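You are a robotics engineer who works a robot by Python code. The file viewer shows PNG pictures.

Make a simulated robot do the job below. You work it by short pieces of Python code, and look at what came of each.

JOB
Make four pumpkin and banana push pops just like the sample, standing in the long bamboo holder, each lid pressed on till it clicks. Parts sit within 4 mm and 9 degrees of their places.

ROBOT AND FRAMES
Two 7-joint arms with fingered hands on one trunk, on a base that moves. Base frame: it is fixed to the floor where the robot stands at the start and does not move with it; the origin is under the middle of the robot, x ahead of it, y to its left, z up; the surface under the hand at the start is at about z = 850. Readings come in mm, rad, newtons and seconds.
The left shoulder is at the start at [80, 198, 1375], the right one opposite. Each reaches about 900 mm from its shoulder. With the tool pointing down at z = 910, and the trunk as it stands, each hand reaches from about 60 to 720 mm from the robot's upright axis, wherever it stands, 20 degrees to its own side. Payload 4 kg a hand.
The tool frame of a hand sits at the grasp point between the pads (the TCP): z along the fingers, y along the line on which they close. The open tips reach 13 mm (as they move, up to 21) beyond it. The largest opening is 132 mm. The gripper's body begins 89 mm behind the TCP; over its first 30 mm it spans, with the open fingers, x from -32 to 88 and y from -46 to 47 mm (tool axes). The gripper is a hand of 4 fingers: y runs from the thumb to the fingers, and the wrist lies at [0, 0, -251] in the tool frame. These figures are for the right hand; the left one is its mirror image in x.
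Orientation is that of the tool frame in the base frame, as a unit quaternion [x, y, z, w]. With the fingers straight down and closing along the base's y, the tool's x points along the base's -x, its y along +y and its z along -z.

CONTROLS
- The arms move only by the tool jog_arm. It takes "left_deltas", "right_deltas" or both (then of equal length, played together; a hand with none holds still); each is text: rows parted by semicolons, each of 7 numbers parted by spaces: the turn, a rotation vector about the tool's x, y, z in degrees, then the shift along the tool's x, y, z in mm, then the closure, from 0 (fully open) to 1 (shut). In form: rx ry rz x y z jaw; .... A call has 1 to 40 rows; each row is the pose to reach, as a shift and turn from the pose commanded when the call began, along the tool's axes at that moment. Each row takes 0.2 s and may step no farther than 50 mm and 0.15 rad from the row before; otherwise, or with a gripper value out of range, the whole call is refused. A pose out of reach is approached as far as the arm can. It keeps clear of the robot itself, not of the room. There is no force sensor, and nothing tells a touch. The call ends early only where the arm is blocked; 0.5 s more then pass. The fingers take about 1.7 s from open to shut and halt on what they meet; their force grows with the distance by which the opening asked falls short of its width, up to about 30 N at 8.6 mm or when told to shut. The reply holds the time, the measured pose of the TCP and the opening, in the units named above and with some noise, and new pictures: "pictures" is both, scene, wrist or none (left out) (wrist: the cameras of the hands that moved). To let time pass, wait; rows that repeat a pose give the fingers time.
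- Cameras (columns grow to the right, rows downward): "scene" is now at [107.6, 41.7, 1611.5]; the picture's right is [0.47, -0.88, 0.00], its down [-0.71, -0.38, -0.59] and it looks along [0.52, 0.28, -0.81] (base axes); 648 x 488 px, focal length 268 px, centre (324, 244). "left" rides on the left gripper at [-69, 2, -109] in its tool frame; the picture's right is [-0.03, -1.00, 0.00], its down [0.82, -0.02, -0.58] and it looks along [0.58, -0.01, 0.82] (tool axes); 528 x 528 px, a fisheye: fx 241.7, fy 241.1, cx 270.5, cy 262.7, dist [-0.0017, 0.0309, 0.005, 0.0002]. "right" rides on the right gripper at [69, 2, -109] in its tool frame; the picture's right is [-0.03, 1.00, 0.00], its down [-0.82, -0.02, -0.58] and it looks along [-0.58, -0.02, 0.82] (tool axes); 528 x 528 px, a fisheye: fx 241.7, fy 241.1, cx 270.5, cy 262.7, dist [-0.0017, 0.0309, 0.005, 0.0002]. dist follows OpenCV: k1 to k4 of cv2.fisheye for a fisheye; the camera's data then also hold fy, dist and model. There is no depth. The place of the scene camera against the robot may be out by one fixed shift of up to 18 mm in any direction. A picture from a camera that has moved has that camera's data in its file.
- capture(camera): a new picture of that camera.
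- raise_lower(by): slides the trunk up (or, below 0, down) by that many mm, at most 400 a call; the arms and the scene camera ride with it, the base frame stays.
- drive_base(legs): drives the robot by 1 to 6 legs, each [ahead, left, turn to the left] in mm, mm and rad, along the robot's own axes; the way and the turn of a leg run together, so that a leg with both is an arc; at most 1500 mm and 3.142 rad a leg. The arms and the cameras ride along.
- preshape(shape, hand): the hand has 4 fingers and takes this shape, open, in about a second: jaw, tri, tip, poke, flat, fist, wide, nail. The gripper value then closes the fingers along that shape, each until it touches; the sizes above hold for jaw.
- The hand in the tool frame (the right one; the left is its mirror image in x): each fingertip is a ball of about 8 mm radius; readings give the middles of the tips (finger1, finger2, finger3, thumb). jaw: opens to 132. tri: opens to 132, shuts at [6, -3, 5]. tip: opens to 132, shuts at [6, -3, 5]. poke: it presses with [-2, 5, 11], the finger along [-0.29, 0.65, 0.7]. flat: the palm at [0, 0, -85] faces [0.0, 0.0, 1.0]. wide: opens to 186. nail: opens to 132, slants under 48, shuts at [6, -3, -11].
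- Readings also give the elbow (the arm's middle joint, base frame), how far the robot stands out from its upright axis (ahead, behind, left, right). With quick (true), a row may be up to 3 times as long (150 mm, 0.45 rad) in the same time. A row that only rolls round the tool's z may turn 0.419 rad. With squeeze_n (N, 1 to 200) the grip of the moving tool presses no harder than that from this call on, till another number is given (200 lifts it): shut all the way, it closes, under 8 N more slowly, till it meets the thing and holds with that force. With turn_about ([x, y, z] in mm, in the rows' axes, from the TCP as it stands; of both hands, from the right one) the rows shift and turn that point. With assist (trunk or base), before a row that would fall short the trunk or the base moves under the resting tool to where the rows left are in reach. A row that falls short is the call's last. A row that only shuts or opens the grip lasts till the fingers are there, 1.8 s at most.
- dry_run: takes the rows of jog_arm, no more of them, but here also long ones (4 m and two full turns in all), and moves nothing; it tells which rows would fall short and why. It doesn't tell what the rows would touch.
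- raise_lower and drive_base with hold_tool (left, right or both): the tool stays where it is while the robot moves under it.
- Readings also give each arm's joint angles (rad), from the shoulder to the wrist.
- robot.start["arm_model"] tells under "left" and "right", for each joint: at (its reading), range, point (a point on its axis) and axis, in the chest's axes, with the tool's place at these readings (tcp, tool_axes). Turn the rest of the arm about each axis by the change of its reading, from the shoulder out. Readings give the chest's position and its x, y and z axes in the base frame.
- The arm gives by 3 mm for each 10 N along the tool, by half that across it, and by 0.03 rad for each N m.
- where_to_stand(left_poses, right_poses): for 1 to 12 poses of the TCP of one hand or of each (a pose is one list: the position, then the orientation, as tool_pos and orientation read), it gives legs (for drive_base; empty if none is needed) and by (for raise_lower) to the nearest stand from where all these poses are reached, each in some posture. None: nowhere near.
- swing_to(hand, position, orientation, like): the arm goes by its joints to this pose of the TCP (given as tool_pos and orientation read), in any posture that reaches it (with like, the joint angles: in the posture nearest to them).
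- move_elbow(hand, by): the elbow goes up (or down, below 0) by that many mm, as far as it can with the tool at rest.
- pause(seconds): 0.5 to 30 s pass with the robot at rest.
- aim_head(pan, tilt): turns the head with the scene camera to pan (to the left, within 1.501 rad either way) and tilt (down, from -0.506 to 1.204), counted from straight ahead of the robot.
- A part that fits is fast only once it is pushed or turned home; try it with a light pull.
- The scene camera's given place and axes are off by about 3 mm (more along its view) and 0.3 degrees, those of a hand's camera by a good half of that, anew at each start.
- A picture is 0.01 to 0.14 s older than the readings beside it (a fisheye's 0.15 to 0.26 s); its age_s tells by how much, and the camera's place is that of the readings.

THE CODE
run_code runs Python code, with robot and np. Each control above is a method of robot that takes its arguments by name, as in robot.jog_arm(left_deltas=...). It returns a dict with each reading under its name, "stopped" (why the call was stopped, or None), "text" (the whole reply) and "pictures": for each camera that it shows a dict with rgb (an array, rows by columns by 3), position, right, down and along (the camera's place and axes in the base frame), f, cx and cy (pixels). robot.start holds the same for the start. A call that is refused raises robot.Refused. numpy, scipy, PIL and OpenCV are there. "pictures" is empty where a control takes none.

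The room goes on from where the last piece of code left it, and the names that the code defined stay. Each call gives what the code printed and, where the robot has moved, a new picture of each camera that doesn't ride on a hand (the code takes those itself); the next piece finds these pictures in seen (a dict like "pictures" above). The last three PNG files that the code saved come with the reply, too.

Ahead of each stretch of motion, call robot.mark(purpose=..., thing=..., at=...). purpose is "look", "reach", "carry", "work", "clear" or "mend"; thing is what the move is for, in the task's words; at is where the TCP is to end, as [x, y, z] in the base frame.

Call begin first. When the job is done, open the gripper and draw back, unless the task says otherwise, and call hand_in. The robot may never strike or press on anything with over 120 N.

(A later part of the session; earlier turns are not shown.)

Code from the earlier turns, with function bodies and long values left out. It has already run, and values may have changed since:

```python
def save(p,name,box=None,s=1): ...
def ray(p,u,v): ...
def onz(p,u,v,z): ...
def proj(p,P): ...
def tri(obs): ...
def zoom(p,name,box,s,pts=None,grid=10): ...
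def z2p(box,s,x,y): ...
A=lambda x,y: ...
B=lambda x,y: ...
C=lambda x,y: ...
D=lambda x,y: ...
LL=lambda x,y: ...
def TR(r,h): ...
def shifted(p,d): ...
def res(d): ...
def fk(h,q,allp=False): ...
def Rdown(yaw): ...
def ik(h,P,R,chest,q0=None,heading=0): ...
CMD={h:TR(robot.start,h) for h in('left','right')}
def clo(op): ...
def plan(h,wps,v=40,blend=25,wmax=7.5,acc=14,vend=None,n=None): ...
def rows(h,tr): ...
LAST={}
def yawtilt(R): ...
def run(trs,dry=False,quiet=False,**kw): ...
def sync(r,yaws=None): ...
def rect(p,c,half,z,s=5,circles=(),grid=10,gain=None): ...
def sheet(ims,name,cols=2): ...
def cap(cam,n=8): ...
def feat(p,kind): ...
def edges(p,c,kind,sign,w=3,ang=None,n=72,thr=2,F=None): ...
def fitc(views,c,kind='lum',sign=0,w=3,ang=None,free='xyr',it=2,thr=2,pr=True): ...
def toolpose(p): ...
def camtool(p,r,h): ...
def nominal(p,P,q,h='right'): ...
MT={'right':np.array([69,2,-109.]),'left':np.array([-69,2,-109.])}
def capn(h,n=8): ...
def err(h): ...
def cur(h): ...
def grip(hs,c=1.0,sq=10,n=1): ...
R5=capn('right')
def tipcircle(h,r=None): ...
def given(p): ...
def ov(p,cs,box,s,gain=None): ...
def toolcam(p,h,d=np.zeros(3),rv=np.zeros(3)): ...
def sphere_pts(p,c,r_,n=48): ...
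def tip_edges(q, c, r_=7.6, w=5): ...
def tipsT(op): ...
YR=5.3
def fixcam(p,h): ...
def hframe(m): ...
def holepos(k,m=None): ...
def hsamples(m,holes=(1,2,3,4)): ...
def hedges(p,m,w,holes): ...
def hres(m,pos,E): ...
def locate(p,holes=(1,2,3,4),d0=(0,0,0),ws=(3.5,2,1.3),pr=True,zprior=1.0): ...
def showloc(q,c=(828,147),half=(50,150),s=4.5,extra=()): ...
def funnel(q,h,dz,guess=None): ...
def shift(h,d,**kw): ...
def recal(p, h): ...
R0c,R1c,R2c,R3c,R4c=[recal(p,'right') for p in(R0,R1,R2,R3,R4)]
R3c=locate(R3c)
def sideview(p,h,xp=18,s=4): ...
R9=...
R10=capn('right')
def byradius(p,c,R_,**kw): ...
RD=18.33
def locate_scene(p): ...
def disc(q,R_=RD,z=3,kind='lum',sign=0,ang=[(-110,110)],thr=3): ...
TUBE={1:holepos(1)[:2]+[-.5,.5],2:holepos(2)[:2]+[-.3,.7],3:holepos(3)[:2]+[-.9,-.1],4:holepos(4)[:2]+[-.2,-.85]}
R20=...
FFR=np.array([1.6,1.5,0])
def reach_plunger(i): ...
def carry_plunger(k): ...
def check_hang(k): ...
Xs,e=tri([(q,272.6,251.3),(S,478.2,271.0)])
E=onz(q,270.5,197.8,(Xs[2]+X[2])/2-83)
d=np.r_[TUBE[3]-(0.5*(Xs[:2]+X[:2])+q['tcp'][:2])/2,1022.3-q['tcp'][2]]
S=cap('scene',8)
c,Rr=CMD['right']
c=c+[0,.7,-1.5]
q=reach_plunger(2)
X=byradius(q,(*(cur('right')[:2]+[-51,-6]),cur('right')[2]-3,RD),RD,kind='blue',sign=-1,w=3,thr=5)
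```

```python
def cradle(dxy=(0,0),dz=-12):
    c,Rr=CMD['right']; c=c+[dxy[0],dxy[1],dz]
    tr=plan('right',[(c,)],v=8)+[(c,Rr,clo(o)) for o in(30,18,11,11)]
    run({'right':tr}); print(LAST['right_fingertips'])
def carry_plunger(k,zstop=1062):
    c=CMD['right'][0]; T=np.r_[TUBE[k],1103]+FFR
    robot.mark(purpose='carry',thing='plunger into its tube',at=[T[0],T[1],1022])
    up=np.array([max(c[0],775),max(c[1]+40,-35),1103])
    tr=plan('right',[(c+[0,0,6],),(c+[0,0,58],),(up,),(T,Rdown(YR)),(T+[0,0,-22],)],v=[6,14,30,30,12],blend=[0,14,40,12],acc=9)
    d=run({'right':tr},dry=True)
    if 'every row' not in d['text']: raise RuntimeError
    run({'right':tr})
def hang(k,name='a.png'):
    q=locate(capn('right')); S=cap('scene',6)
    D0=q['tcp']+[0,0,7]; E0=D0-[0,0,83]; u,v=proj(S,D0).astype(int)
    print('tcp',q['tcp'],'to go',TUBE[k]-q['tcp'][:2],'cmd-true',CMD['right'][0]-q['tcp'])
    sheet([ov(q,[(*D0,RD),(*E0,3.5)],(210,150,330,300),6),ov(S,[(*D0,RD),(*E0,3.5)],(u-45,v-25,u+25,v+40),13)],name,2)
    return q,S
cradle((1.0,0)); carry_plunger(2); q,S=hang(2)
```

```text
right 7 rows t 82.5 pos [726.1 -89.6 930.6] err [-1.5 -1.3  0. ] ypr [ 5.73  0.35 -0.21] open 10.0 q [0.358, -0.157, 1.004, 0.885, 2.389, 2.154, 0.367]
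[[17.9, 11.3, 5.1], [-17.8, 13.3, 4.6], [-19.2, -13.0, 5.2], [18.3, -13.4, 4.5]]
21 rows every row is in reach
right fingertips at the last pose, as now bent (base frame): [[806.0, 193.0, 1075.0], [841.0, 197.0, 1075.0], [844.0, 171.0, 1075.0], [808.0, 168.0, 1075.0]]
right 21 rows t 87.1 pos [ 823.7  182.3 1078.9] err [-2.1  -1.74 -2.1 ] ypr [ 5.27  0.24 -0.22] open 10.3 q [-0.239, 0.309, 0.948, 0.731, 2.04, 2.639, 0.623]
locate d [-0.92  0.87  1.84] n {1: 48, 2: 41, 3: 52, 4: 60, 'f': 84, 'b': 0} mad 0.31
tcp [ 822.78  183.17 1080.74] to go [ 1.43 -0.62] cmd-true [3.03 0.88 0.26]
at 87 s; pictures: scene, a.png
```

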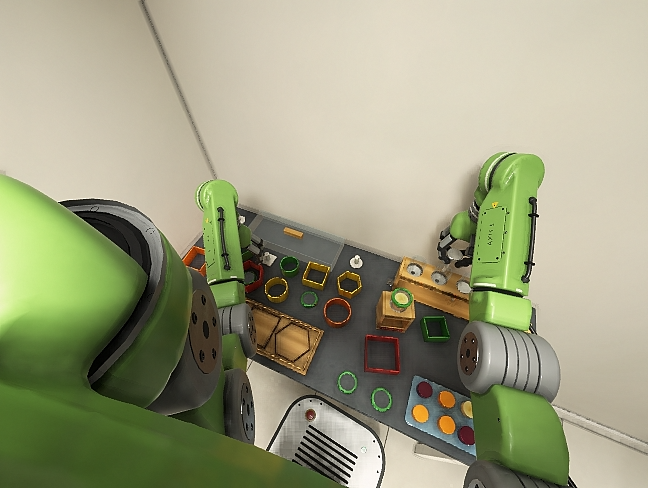

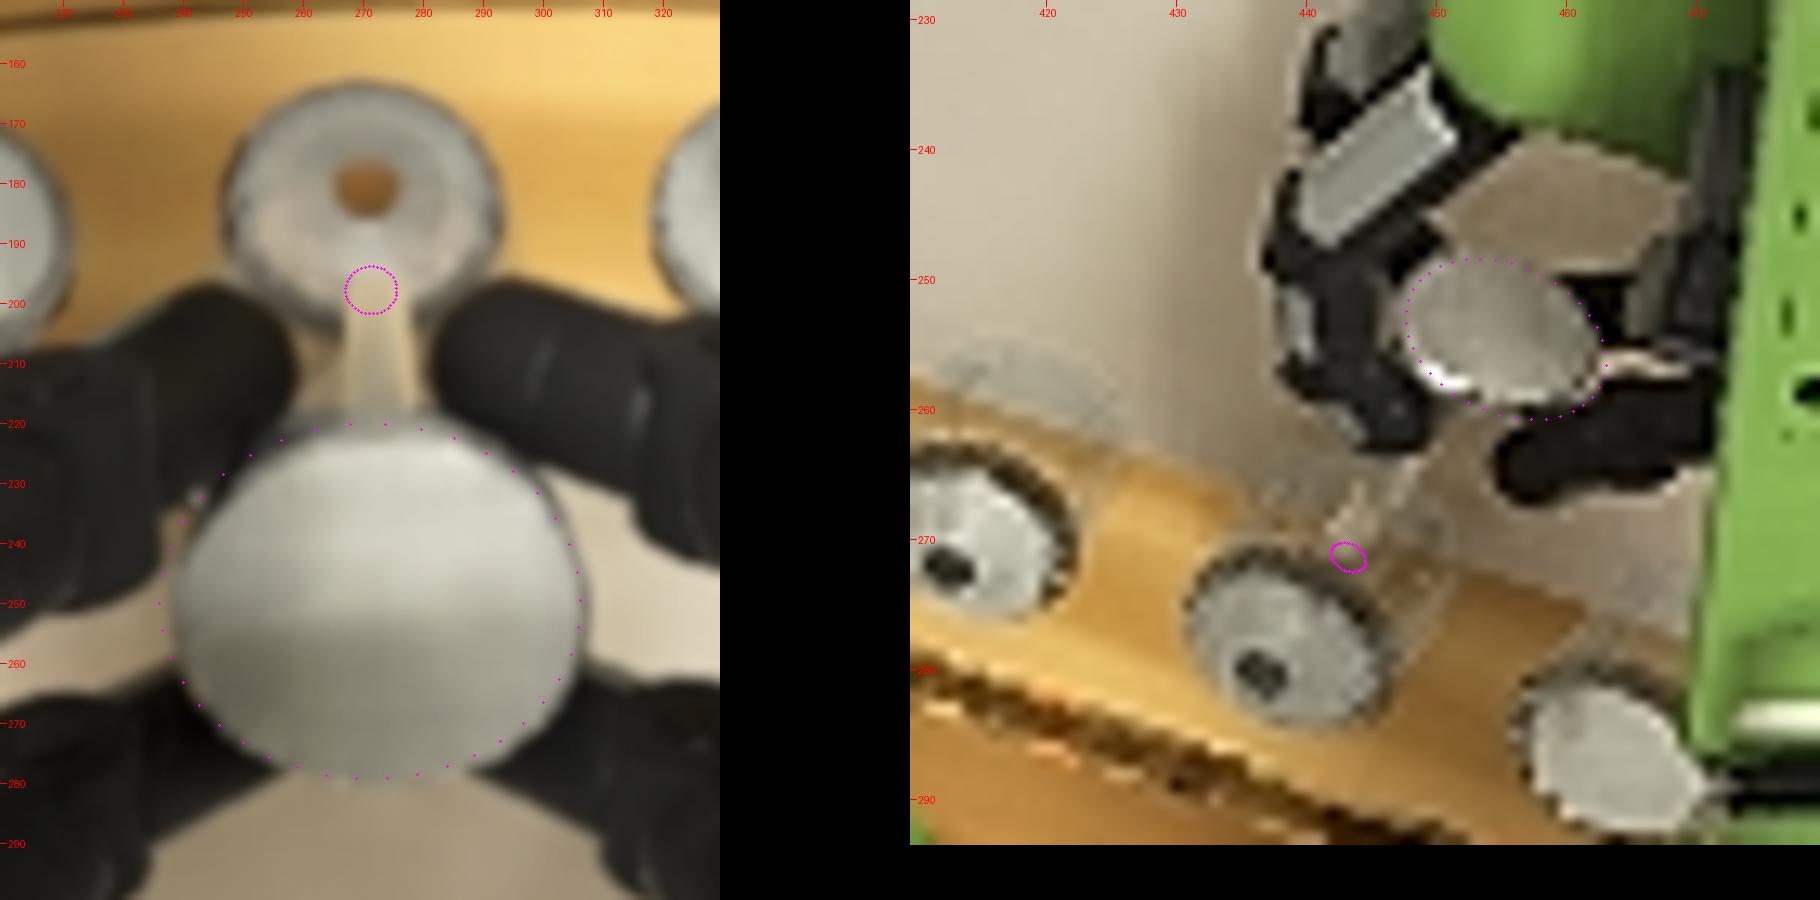

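```python
def drop_plunger(k):
    c=CMD['right'][0]; T=np.r_[TUBE[k],1022.5]+FFR+[.3,-.3,0]
    run({'right':plan('right',[(T,)],v=13,acc=7)})
    q=locate(capn('right')); e=np.r_[TUBE[k]-q['tcp'][:2]-[0,.3],1021-q['tcp'][2]]; print('to go',e)
    if np.linalg.norm(e[:2])>2.5: raise RuntimeError
    c,Rr=CMD['right']; c=c+e
    robot.mark(purpose='clear',thing='plunger',at=list(c))
    run({'right':[(c,Rr,clo(o)) for o in(11,11,15,19,23,28,34,40)]})
    q2=locate(capn('right')); print('seated disc',byradius(q2,(*TUBE[k],958,RD),RD,kind='lum',sign=-1,w=2.5,thr=2,ang=[(-100,100)]))
    sheet([ov(q,[],(200,160,340,290),6),ov(q2,[(*TUBE[k],1008.5,22.1)],(200,160,340,290),6)],'a.png',2)
    return q2
q=drop_plunger(2)
```

```text
right 7 rows t 89.4 pos [ 824.9  183.5 1022.5] err [-1.2  -0.24  0.  ] ypr [ 5.27  0.24 -0.22] open 10.8 q [-0.237, 0.316, 0.738, 0.852, 2.187, 2.456, 0.768]
locate d [-1.49 -0.16 -0.4 ] n {1: 36, 2: 21, 3: 32, 4: 60, 'f': 84, 'b': 17} mad 0.22
to go [ 0.8 -1.1 -1.1]
right 8 rows t 91.7 pos [ 825.3  180.3 1020.2] err [-1.6  -2.35 -1.2 ] ypr [ 5.27  0.24 -0.22] open 39.9 q [-0.234, 0.318, 0.731, 0.853, 2.192, 2.447, 0.77]
locate d [-0.47  1.15 -0.81] n {1: 30, 2: 57, 3: 28, 4: 60, 'f': 84, 'b': 35} mad 0.19
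seated disc [827.9  182.98 952.45]
at 92 s; pictures: scene, a.png
```

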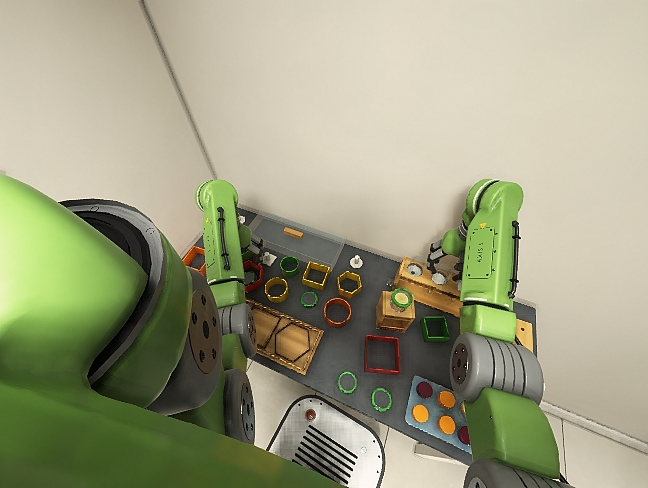

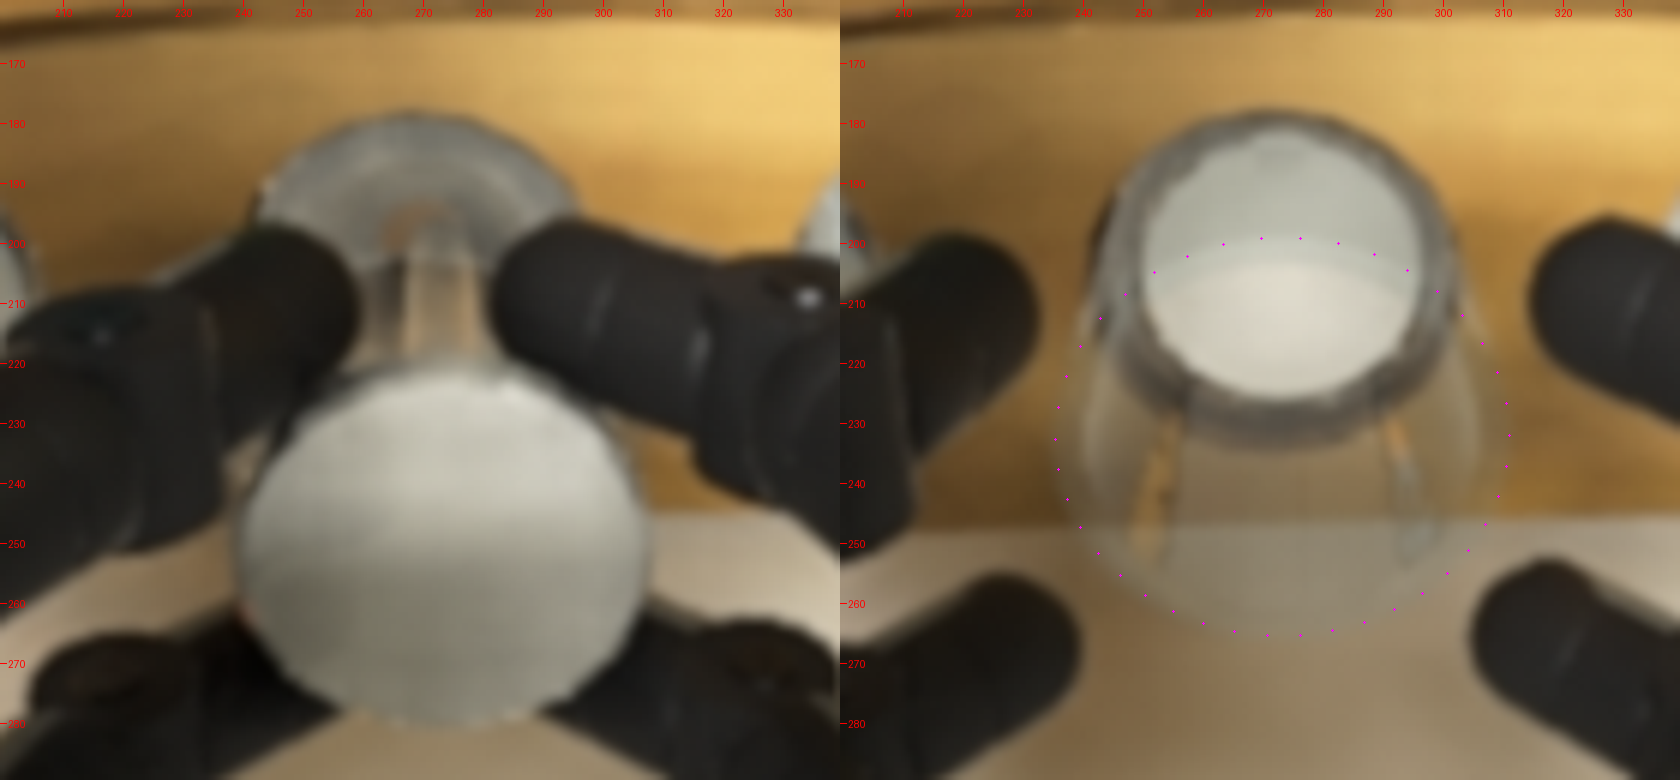

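```python
P=np.array([675.9,-93.7,930.6]); c=CMD['right'][0]
robot.mark(purpose='reach',thing='plunger',at=list(P))
tr=plan('right',[(c+[0,0,14],),((715,-40,1025),Rdown(6),clo(44)),(P+[0,0,42],),(P,)],v=[25,40,35,14],blend=[8,50,15])
run({'right':tr}); q=capn('right')
f=fitc([q],(*(cur('right')[:2]),cur('right')[2]+8.5,18),'blue',-1,w=3,thr=4,ang=[(-105,105)],pr=False); print(f[:3]-cur('right'),f[3])
zoom(q,'b.png',(170,150,370,320),4)
if np.linalg.norm(f[:2]-cur('right')[:2])<2.5:
    c,Rr=CMD['right']; run({'right':[(c,Rr,clo(11))]})
    carry_plunger(1); q,S=hang(1)
```

```text
right 15 rows t 95.7 pos [675.4 -96.2 930.4] err [-0.5 -2.5 -0.2] ypr [5.84 0.34 0.02] open 43.0 q [0.419, -0.288, 0.916, 1.187, 2.307, 2.29, 0.22]
[0.7  0.15 8.5 ] 18.607647954897132
right 1 rows t 97.4 pos [675.5 -96.1 930.5] err [-0.4 -2.4 -0.1] ypr [5.84 0.34 0.02] open 9.5 q [0.419, -0.288, 0.916, 1.187, 2.306, 2.29, 0.22]
24 rows every row is in reach
right fingertips at the last pose, as now bent (base frame): [[799.0, 263.0, 1075.0], [834.0, 266.0, 1075.0], [837.0, 241.0, 1075.0], [801.0, 237.0, 1074.0]]
right 24 rows t 103.4 pos [ 818.4  253.  1081.1] err [-0.61 -0.53  0.1 ] ypr [ 5.16  0.01 -0.11] open 10.1 q [-0.368, 0.45, 0.675, 0.902, 1.955, 2.74, 0.663]
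locate d [-0.84  0.43 -0.49] n {1: 42, 2: 47, 3: 59, 4: 52, 'f': 84, 'b': 0} mad 0.29
tcp [ 817.56  253.43 1080.61] to go [-0.15 -1.39] cmd-true [1.45 0.11 0.39]
at 103 s; pictures: scene, b.png, a.png
```

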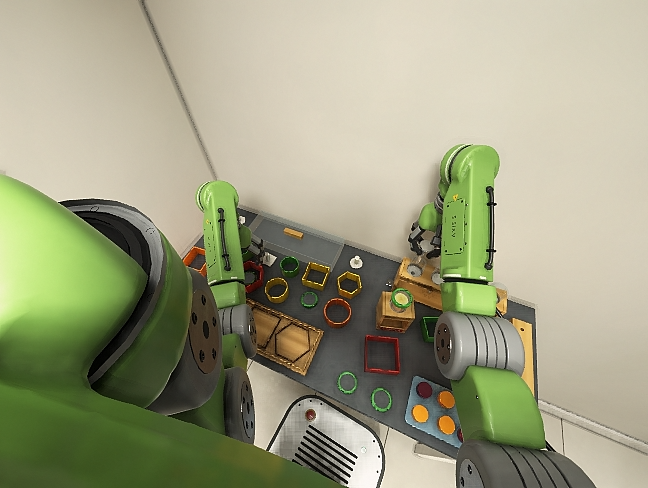

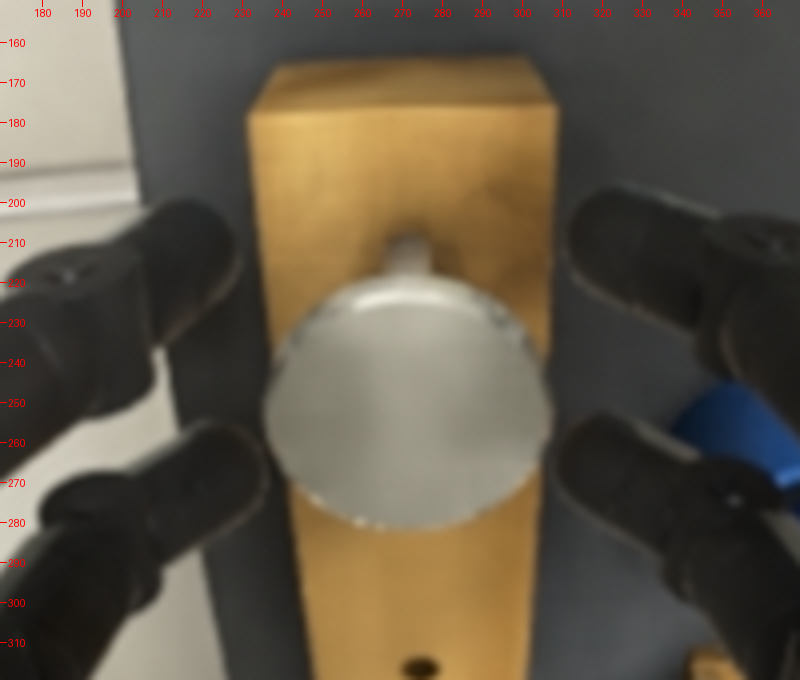

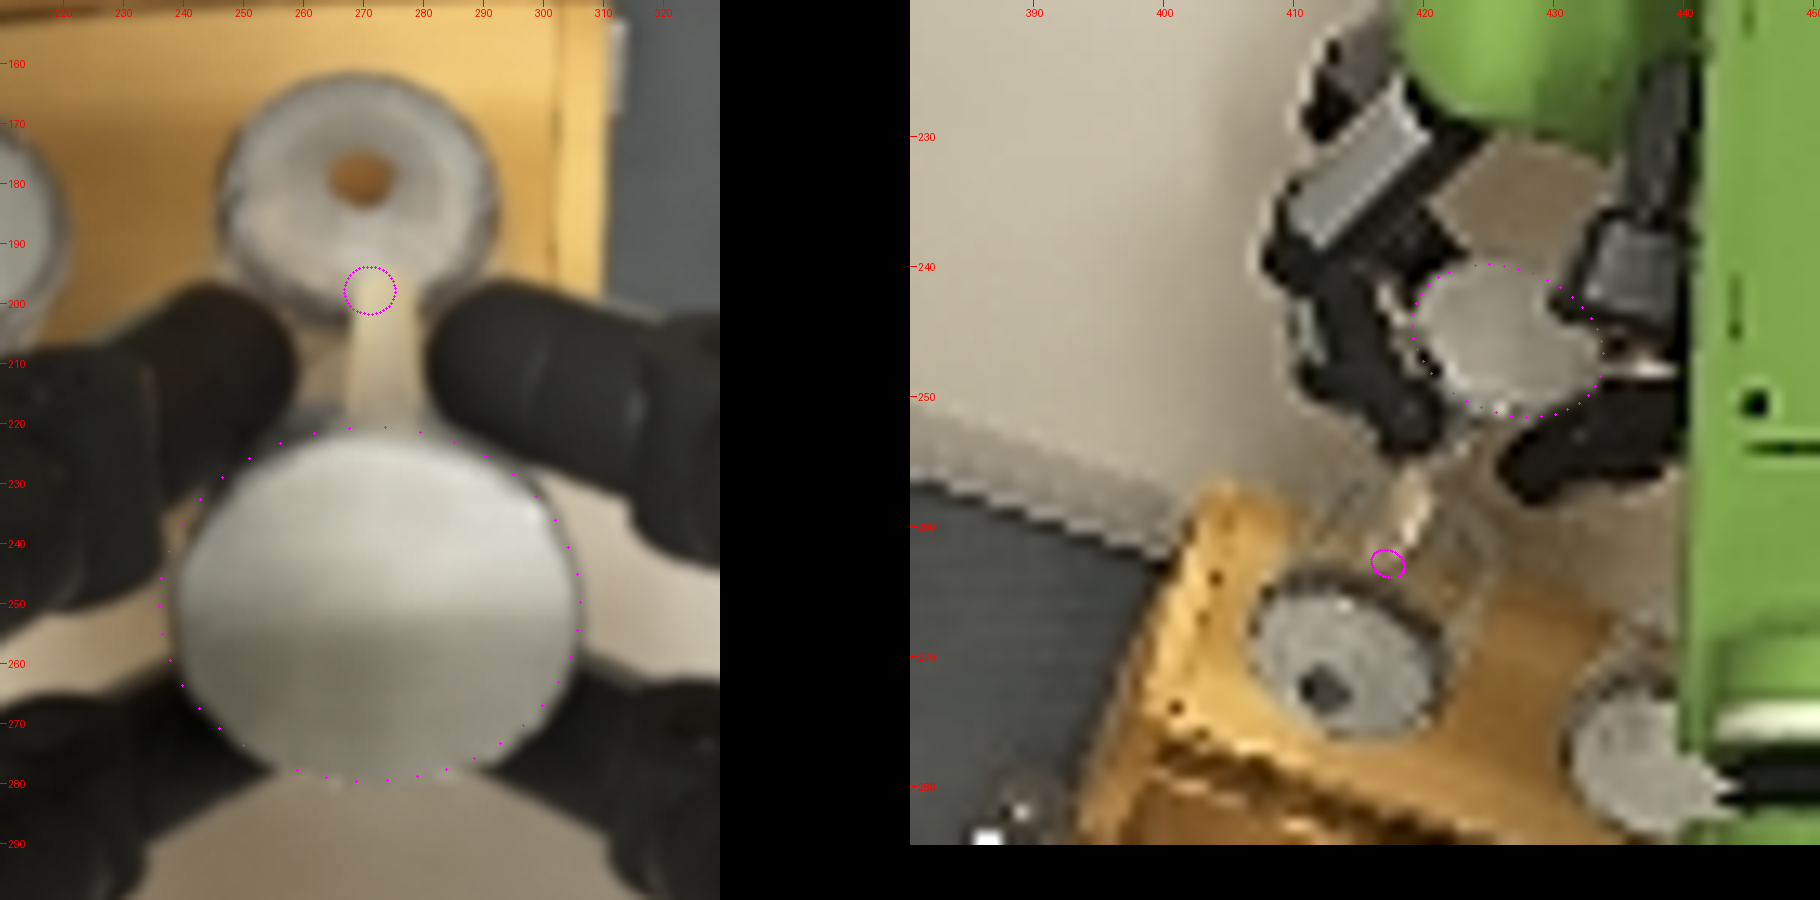

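```python
q=drop_plunger(1)
R5c=dict(R5); R5c['position']=R5['tcp']+R5['R']@MT['right']
R4n=dict(R4c); R4n['position']=R4c['position']+[-1.0,1.5,0]
SLI={'p1':(558,61.5),'p2':(497.5,111),'p3':(505,49.5),'p4':(510,-56),'b1':(563,8),'b2':(568,-47),'b3':(569,-105),'b4':(519,-105)}
SL={}
for k,c in SLI.items():
    out=[]
    for p in(R3c,R4n,R5c,R9,R10):
        uv=proj(p,np.r_[c,877])
        if np.hypot(*(uv-264))>235 or uv.min()<30: out.append(None); continue
        a=np.degrees(np.arctan2(*(np.array(c)-p['position'][:2])[::-1]))
        out.append(fitc([p],(*c,877.5,18.2),'rb',-1,w=3,ang=[(a-100,a+100)],pr=False)[[0,1,3]])
    print(k,*out); SL[k]=np.mean([o for o in out if o is not None],0)
def cyl(k,z1=877.5,z0=857): return [(*SL[k][:2],z1,SL[k][2]),(*SL[k][:2],z0,SL[k][2])]
sheet([ov(R5c,cyl('p4')+cyl('b2')+cyl('b3')+cyl('b4')+cyl('b1'),(15,50,220,220),6)],'b.png',1)
sheet([ov(R10,cyl('p4')+cyl('b2')+cyl('b3')+cyl('b4')+cyl('b1'),(40,70,230,260),6)],'c.png',1)
```

```text
right 7 rows t 105.2 pos [ 818.7  250.7 1023.2] err [-0.61 -2.53  0.7 ] ypr [ 5.16  0.01 -0.11] open 10.1 q [-0.365, 0.461, 0.473, 0.991, 2.164, 2.487, 0.871]
locate d [-1.5   1.02  0.1 ] n {1: 23, 2: 30, 3: 58, 4: 49, 'f': 84, 'b': 30} mad 0.21
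to go [ 0.21  0.02 -2.3 ]
right 8 rows t 107.5 pos [ 818.4  251.5 1020.7] err [-1.12 -1.75  0.5 ] ypr [ 5.27  0.01 -0.11] open 38.8 q [-0.365, 0.459, 0.466, 0.993, 2.173, 2.477, 0.88]
locate d [-1.12  0.46 -0.52] n {1: 57, 2: 29, 3: 55, 4: 51, 'f': 84, 'b': 42} mad 0.28
seated disc [821.12 252.24 955.34]
p1 [557.8   60.99  18.39] [557.24  60.87  17.92] [558.47  59.55  18.06] None None
p2 [496.68 110.43  18.35] None None None None
p3 [504.98  48.71  18.41] [505.11  49.02  18.12] None None None
p4 [508.77 -58.22  18.05] None None [509.21 -59.5   18.05] [508.76 -58.43  18.11]
b1 [562.77   6.88  17.69] [562.33   7.94  17.35] [563.45   6.13  17.43] [563.34   4.82  17.23] [563.11   6.1   16.94]
b2 [568.31 -48.45  17.21] [567.81 -46.8   16.69] [568.84 -48.9   16.85] [568.82 -49.71  17.14] [568.83 -48.46  17.07]
b3 [ 568.79 -107.43   17.43] [ 568.31 -105.49   17.12] None [ 569.39 -108.79   17.08] [ 569.34 -108.16   17.04]
b4 [ 518.45 -107.23   17.71] None None [ 519.72 -108.1    17.87] [ 519.29 -107.39   17.89]
at 108 s; pictures: scene, a.png, b.png, c.png
```

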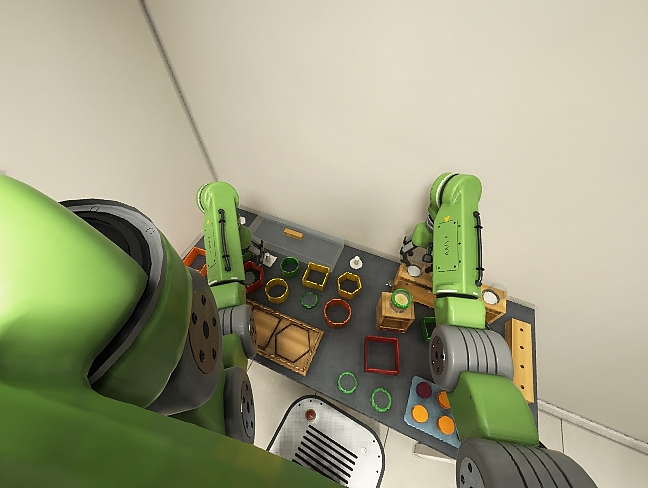

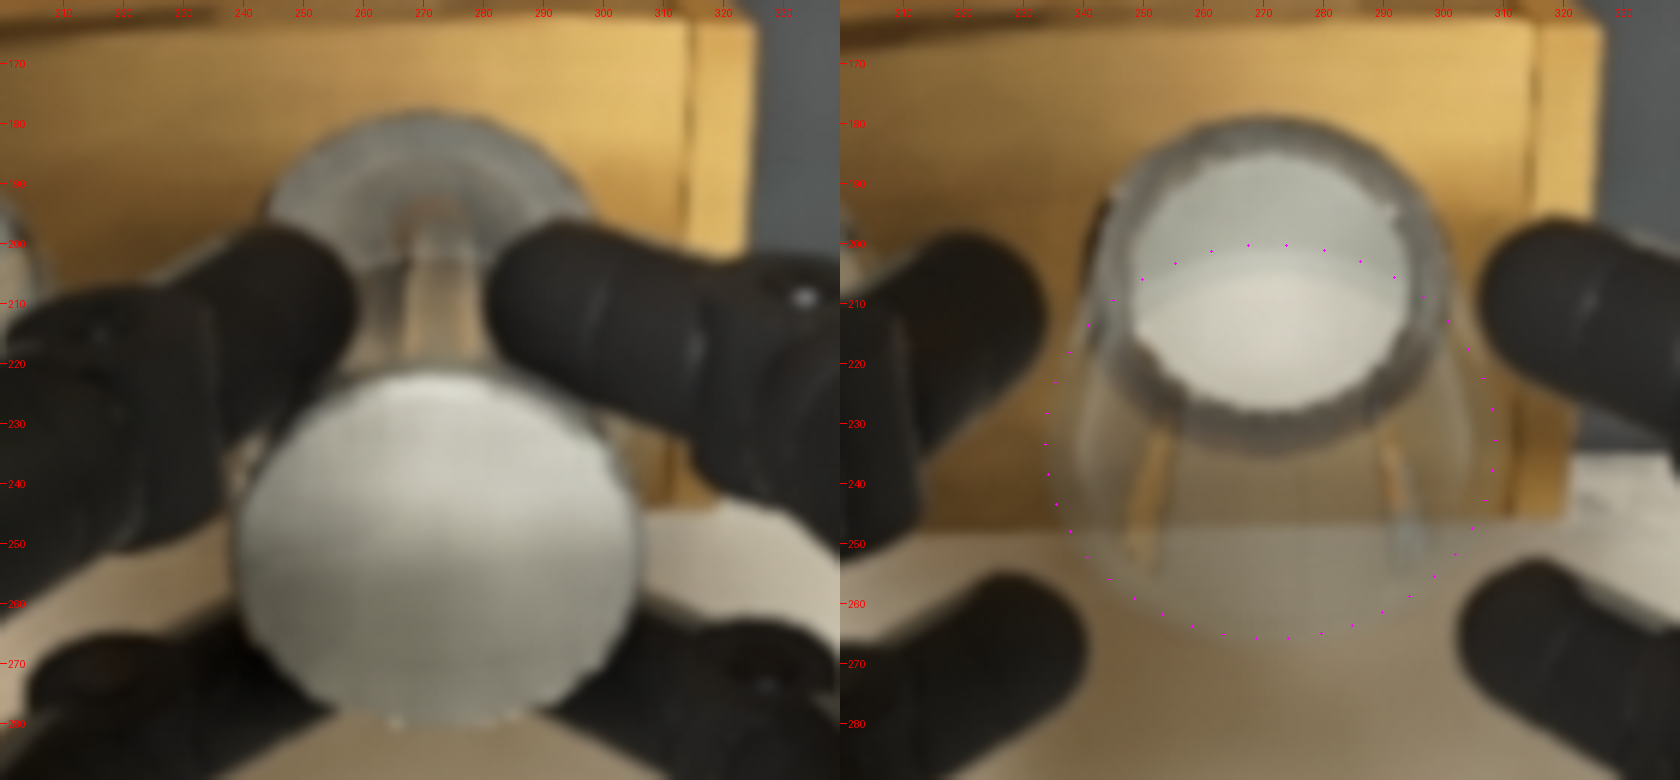

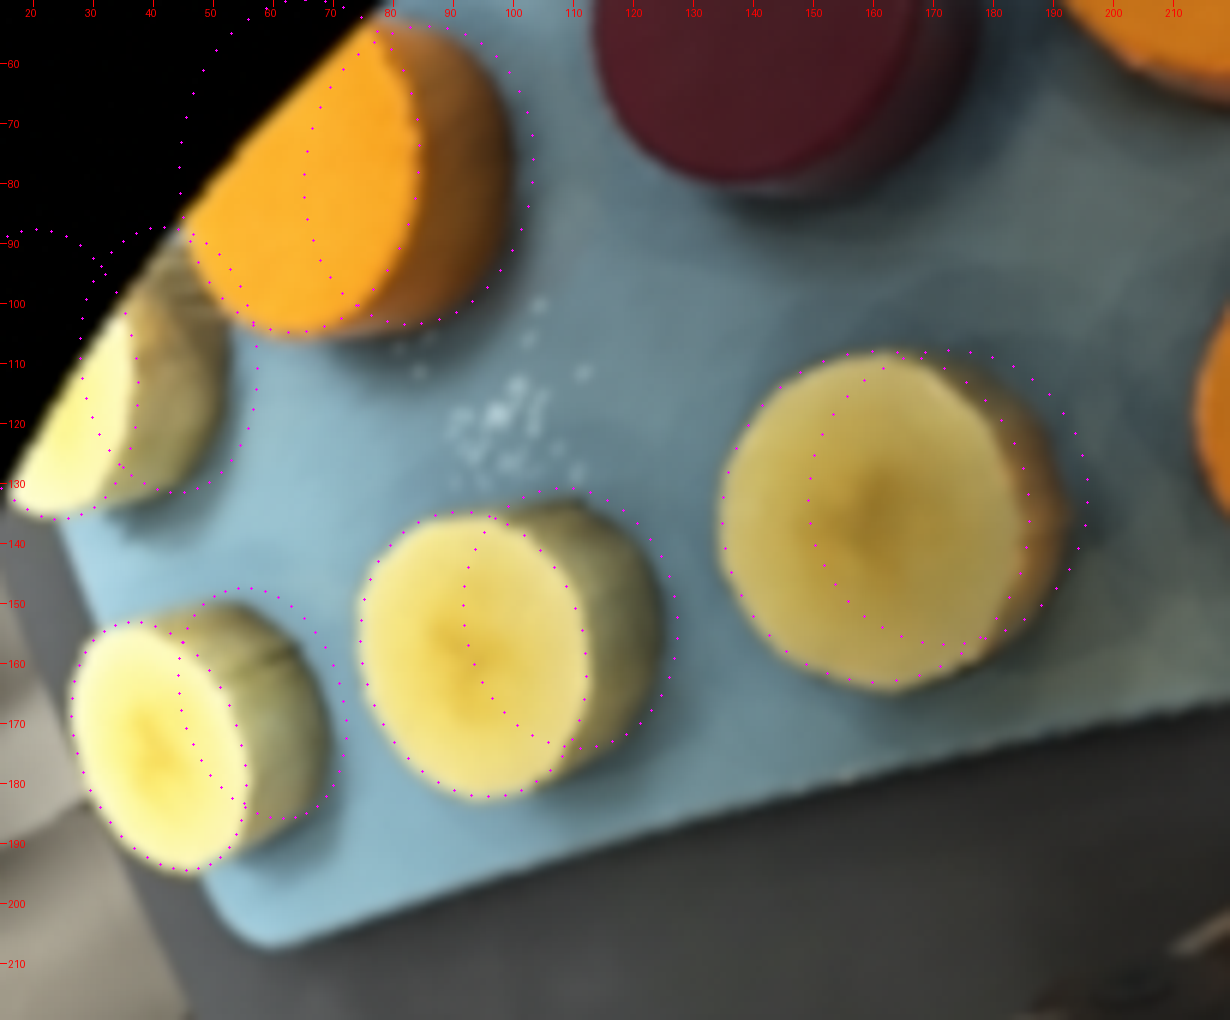

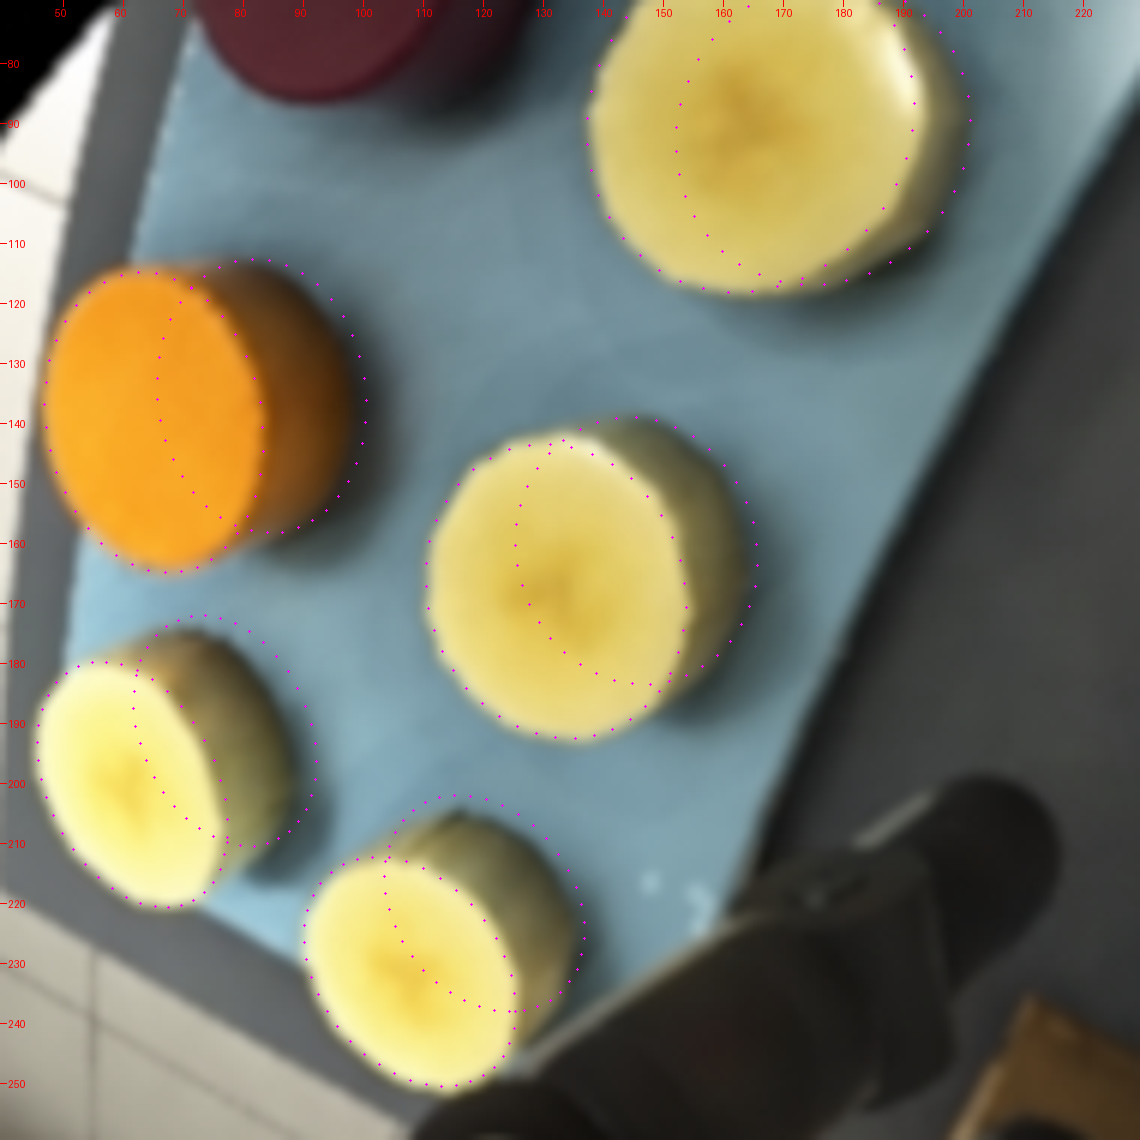

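```python
SL['beet1']=np.array([552.3,115.,18]); SL['beet2']=np.array([507.7,1.,18])
def clearance(k,yaw,left,op=32):
    Rr=Rdown(yaw); best=99
    for sx in(18,-18):
        for sy in(1,-1):
            for dy,dz,r_ in((0,5,7.7),(3.5,0,7.9),(7,-5,8.1)):
                P=np.r_[SL[k][:2],0]+Rr@np.array([sx,sy*(op/2+8+dy),dz])
                for j in left:
                    if j==k: continue
                    h=np.hypot(*(P[:2]-SL[j][:2]))-SL[j][2]; best=min(best,np.hypot(h,max(P[2],0))-r_)
    return best
left=list(SL)
for k in['p1','p2','p3','p4','b1','b2','b3','b4']:
    print(k,SL[k],[(y,round(float(clearance(k,y,left)),1)) for y in(-45,-30,-15,0,5,15,30,45)]); left.remove(k)
def route_to_slice(k,yaw,op=32,zg=878.5,stop=22):
    c=CMD['right'][0]; P=np.r_[SL[k][:2],zg]+[1.8,1.8,0]
    w=[(c+[0,0,13],),((740,min(c[1],110)*.8+P[1]*.2,1032),None,clo(op))]
    w+=[(P+[15,0,55],Rdown(yaw)),(P+[0,0,stop+12],),(P+[0,0,stop],)]
    return plan('right',w,v=[25,40,40,25,15],blend=[8,50,25,6])
tr=route_to_slice('p1',5); run({'right':tr},dry=True)
for a in tr: print(a[0])
```

```text
p1 [557.84  60.47  18.12] [(-45, -5.0), (-30, -3.9), (-15, -2.6), (0, 1.9), (5, 4.3), (15, 0.4), (30, -3.0), (45, -3.5)]
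p2 [496.68 110.43  18.35] [(-45, -2.4), (-30, 2.0), (-15, 2.0), (0, 6.6), (5, 8.9), (15, 6.8), (30, 2.0), (45, 0.1)]
p3 [505.05  48.86  18.27] [(-45, -7.6), (-30, -7.6), (-15, -7.6), (0, -1.2), (5, -0.6), (15, -4.8), (30, -6.6), (45, -7.5)]
p4 [508.91 -58.72  18.07] [(-45, -1.9), (-30, -7.6), (-15, -7.7), (0, -3.0), (5, -1.5), (15, 0.0), (30, -5.6), (45, -7.1)]
b1 [563.     6.37  17.32] [(-45, -2.7), (-30, -2.6), (-15, -1.9), (0, 3.0), (5, 5.5), (15, 1.4), (30, -2.4), (45, -2.2)]
b2 [568.52 -48.46  16.99] [(-45, 2.2), (-30, -0.3), (-15, 2.0), (0, 8.6), (5, 6.5), (15, 2.3), (30, -0.3), (45, 1.9)]
b3 [ 568.96 -107.47   17.17] [(-45, -6.9), (-30, -0.5), (-15, 6.5), (0, 14.3), (5, 11.8), (15, 6.6), (30, -0.4), (45, -6.8)]
b4 [ 519.15 -107.58   17.82] [(-45, 50.9), (-30, 47.7), (-15, 48.1), (0, 52.0), (5, 53.9), (15, 51.0), (30, 47.8), (45, 48.1)]
14 rows every row is in reach
right fingertips at the last pose, as now bent (base frame): [[538.0, 87.0, 894.0], [574.0, 90.0, 894.0], [579.0, 34.0, 895.0], [542.0, 31.0, 895.0]]
[ 819.52  253.25 1026.63]
[ 812.38  239.52 1033.09]
[ 797.52  210.98 1032.87]
[ 779.82  176.96 1032.6 ]
[ 762.1   142.94 1032.32]
[ 739.38  112.76 1027.36]
[ 709.27   94.12 1013.43]
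[676.99  85.9  994.47]
[644.66  78.44 975.21]
[612.34  70.98 955.96]
[583.96  64.59 938.47]
[566.37  62.27 921.93]
[559.64  62.27 906.94]
[559.64  62.27 900.5 ]
at 108 s; pictures: scene
```

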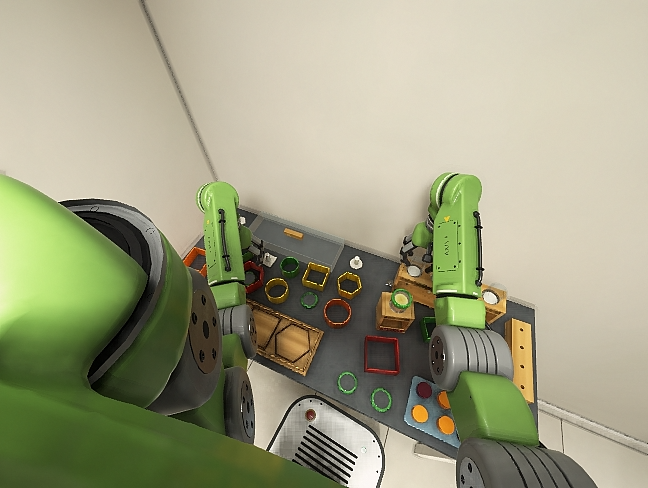

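```python
robot.mark(purpose='reach',thing='pumpkin slice',at=[*SL['p1'][:2],877.5])
run({'right':tr})
def see_slice(k,q=None,pr=True):
    q=q or capn('right'); c=SL[k]
    a=np.degrees(np.arctan2(*(c[:2]-q['position'][:2])[::-1]))
    f=fitc([q],(*c[:2],877.5,c[2]),'rb',-1,w=3.5,ang=[(a-105,a+105)],pr=False)
    if pr: print(k,f,'rel',f[:2]-q['tcp'][:2])
    return q,f
q,f=see_slice('p1')
for k in('p2','p3','b1'): see_slice(k,q)
save(q,'a.png',s=2)
```

```text
right 14 rows t 111.4 pos [559.5  59.8 900. ] err [-0.14 -2.47 -0.5 ] ypr [5.16 0.   0.  ] open 32.2 q [0.0, -0.597, 0.536, 1.864, 2.321, 2.267, 0.661]
p1 [559.24  60.02 877.5   18.25] rel [-0.26  0.22]
p2 [499.07 108.98 877.5   18.05] rel [-60.43  49.18]
p3 [507.14  48.03 877.5   18.05] rel [-52.36 -11.77]
b1 [567.79  12.36 877.5   24.17] rel [  8.29 -47.44]
at 111 s; pictures: scene, a.png
```

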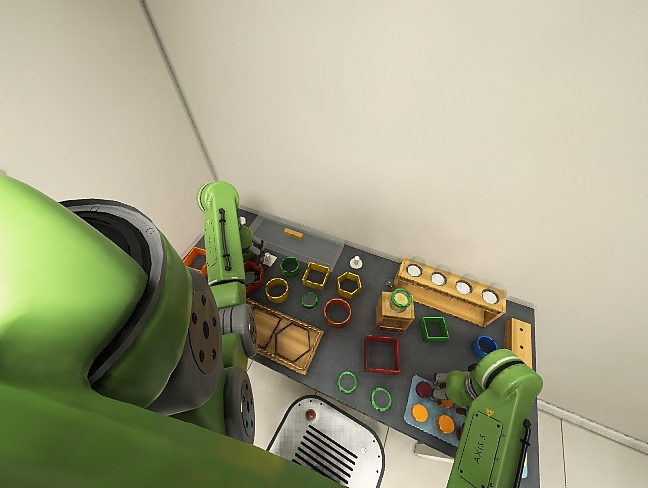

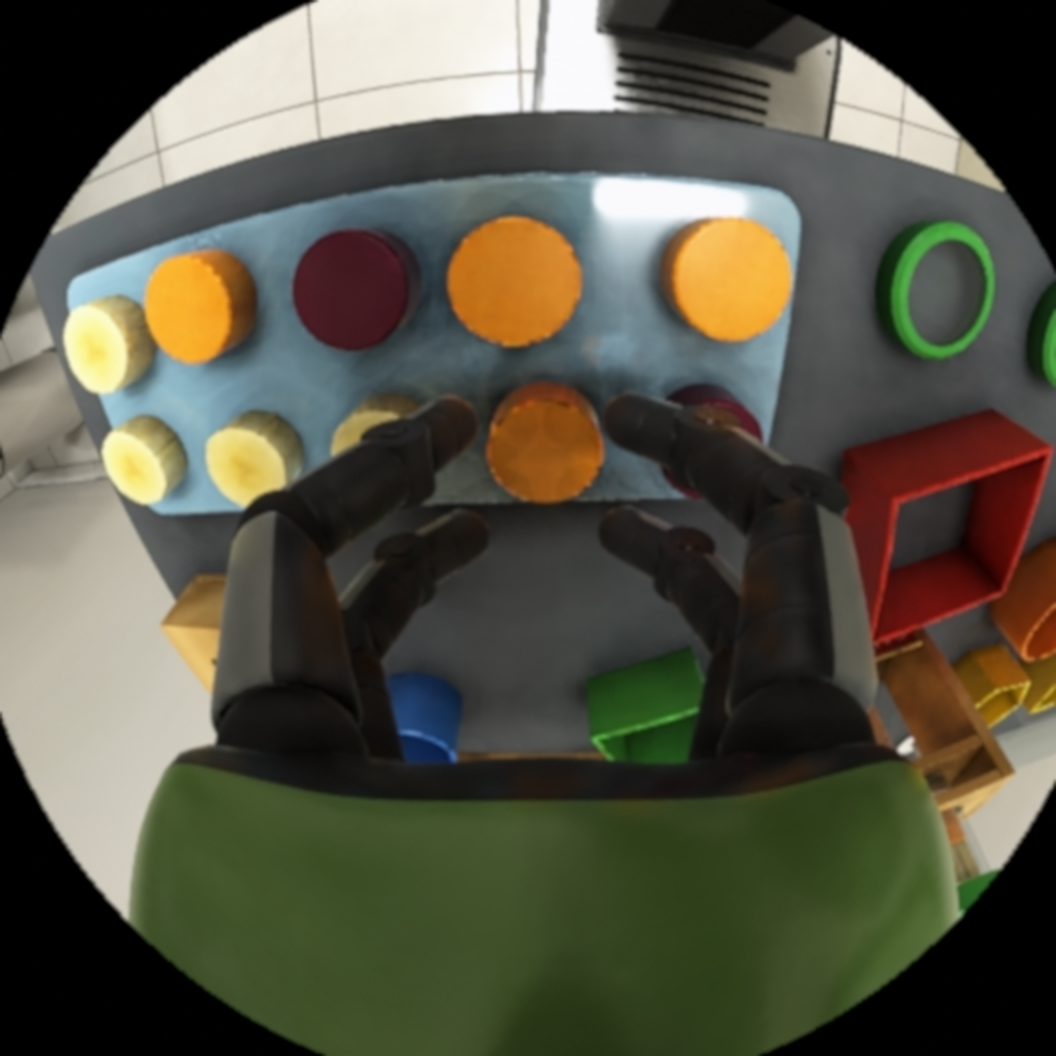

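```python
print(see_slice('p4',q)[1])
def pick_slice(k,f,q,zt=876.3):
    c=CMD['right'][0]; d=np.r_[f[:2]-q['tcp'][:2],zt-q['tcp'][2]]
    run({'right':plan('right',[(c+[d[0],d[1],-5],),(c+d,)],v=12,blend=3)})
    run({'right':[(CMD['right'][0],CMD['right'][1],clo(8))]},squeeze_n=5)
    print(LAST['right_fingertips'],tipcircle('right')[0]); return capn('right',4)
def carry_slice(k,t,thing):
    c=CMD['right'][0]; tc=tipcircle('right')[0]
    T=np.r_[TUBE[t],1029.5]-Rdown(YR)@np.array([tc[0],tc[1],0])+FFR+[.2,0,0]
    robot.mark(purpose='carry',thing=thing+' into its tube',at=[T[0],T[1],1021])
    mid=np.array([735,min(T[1],120)*.75+c[1]*.25,1042])
    tr=plan('right',[(c+[0,0,42],),(mid,Rdown(YR)),(T+[0,0,13],),(T,)],v=[18,40,35,10],blend=[18,50,9])
    d=run({'right':tr},dry=True)
    if 'every row' not in d['text']: raise RuntimeError
    run({'right':tr})
def slice_over(k,t):
    q=locate(capn('right')); tc=tipcircle('right')[0]; c=q['tcp']+q['R']@np.array([tc[0],tc[1],-.5])
    f=fitc([q],(*c,SL[k][2]),'rb',-1,w=3,ang=[(-110,110)],pr=False)
    print('tips',c,tc,'top fit',f,'to go (tips)',TUBE[t]-c[:2],'(top)',TUBE[t]-f[:2],'cmd-true',CMD['right'][0]-q['tcp'])
    im=ov(q,[(*c,SL[k][2]),(*c-[0,0,17],SL[k][2]),(*TUBE[t],1008.5,22.1)],(200,160,340,290),6)
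    return q,c,f,im
g=pick_slice('p1',f,q); carry_slice('p1',1,'pumpkin slice'); q,c,f,im=slice_over('p1',1)
sheet([zoom(g,None,(200,160,340,290),6),im],'a.png',2)
```

```text
p4 [510.61 -58.14 877.5   17.93] rel [ -48.89 -117.94]
[510.61 -58.14 877.5   17.93]
right 3 rows t 112.4 pos [558.6  61.  876.6] err [-0.78 -1.49 -0.2 ] ypr [5.16 0.   0.  ] open 32.2 q [0.0, -0.567, 0.469, 1.836, 2.388, 2.159, 0.73]
right 1 rows t 113.4 pos [558.2  61.1 876.7] err [-1.18 -1.39 -0.1 ] ypr [5.16 0.   0.  ] open 18.1 q [0.0, -0.569, 0.468, 1.838, 2.389, 2.159, 0.73]
[[17.0, 13.0, 3.7], [-18.7, 15.6, 4.3], [-17.3, -13.1, 3.4], [18.6, -16.2, 4.6]] [ 0.   -0.27 23.03]
16 rows every row is in reach
right fingertips at the last pose, as now bent (base frame): [[799.0, 263.0, 1025.0], [835.0, 269.0, 1025.0], [837.0, 240.0, 1025.0], [801.0, 234.0, 1024.0]]
right 16 rows t 117.8 pos [ 817.8  252.5 1028.8] err [-1.39 -1.3  -0.7 ] ypr [ 5.27  0.01 -0.11] open 17.7 q [-0.367, 0.494, 0.401, 1.061, 2.112, 2.553, 0.82]
locate d [-0.55  0.41 -0.47] n {1: 25, 2: 33, 3: 60, 4: 52, 'f': 83, 'b': 34} mad 0.21
tips [ 817.26  252.71 1028.83] [ 0.01 -0.2  23.02] top fit [ 817.95  252.33 1028.83   17.82] to go (tips) [ 0.15 -0.68] (top) [-0.54 -0.29] cmd-true [1.94 0.89 1.17]
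at 118 s; pictures: scene, a.png
```

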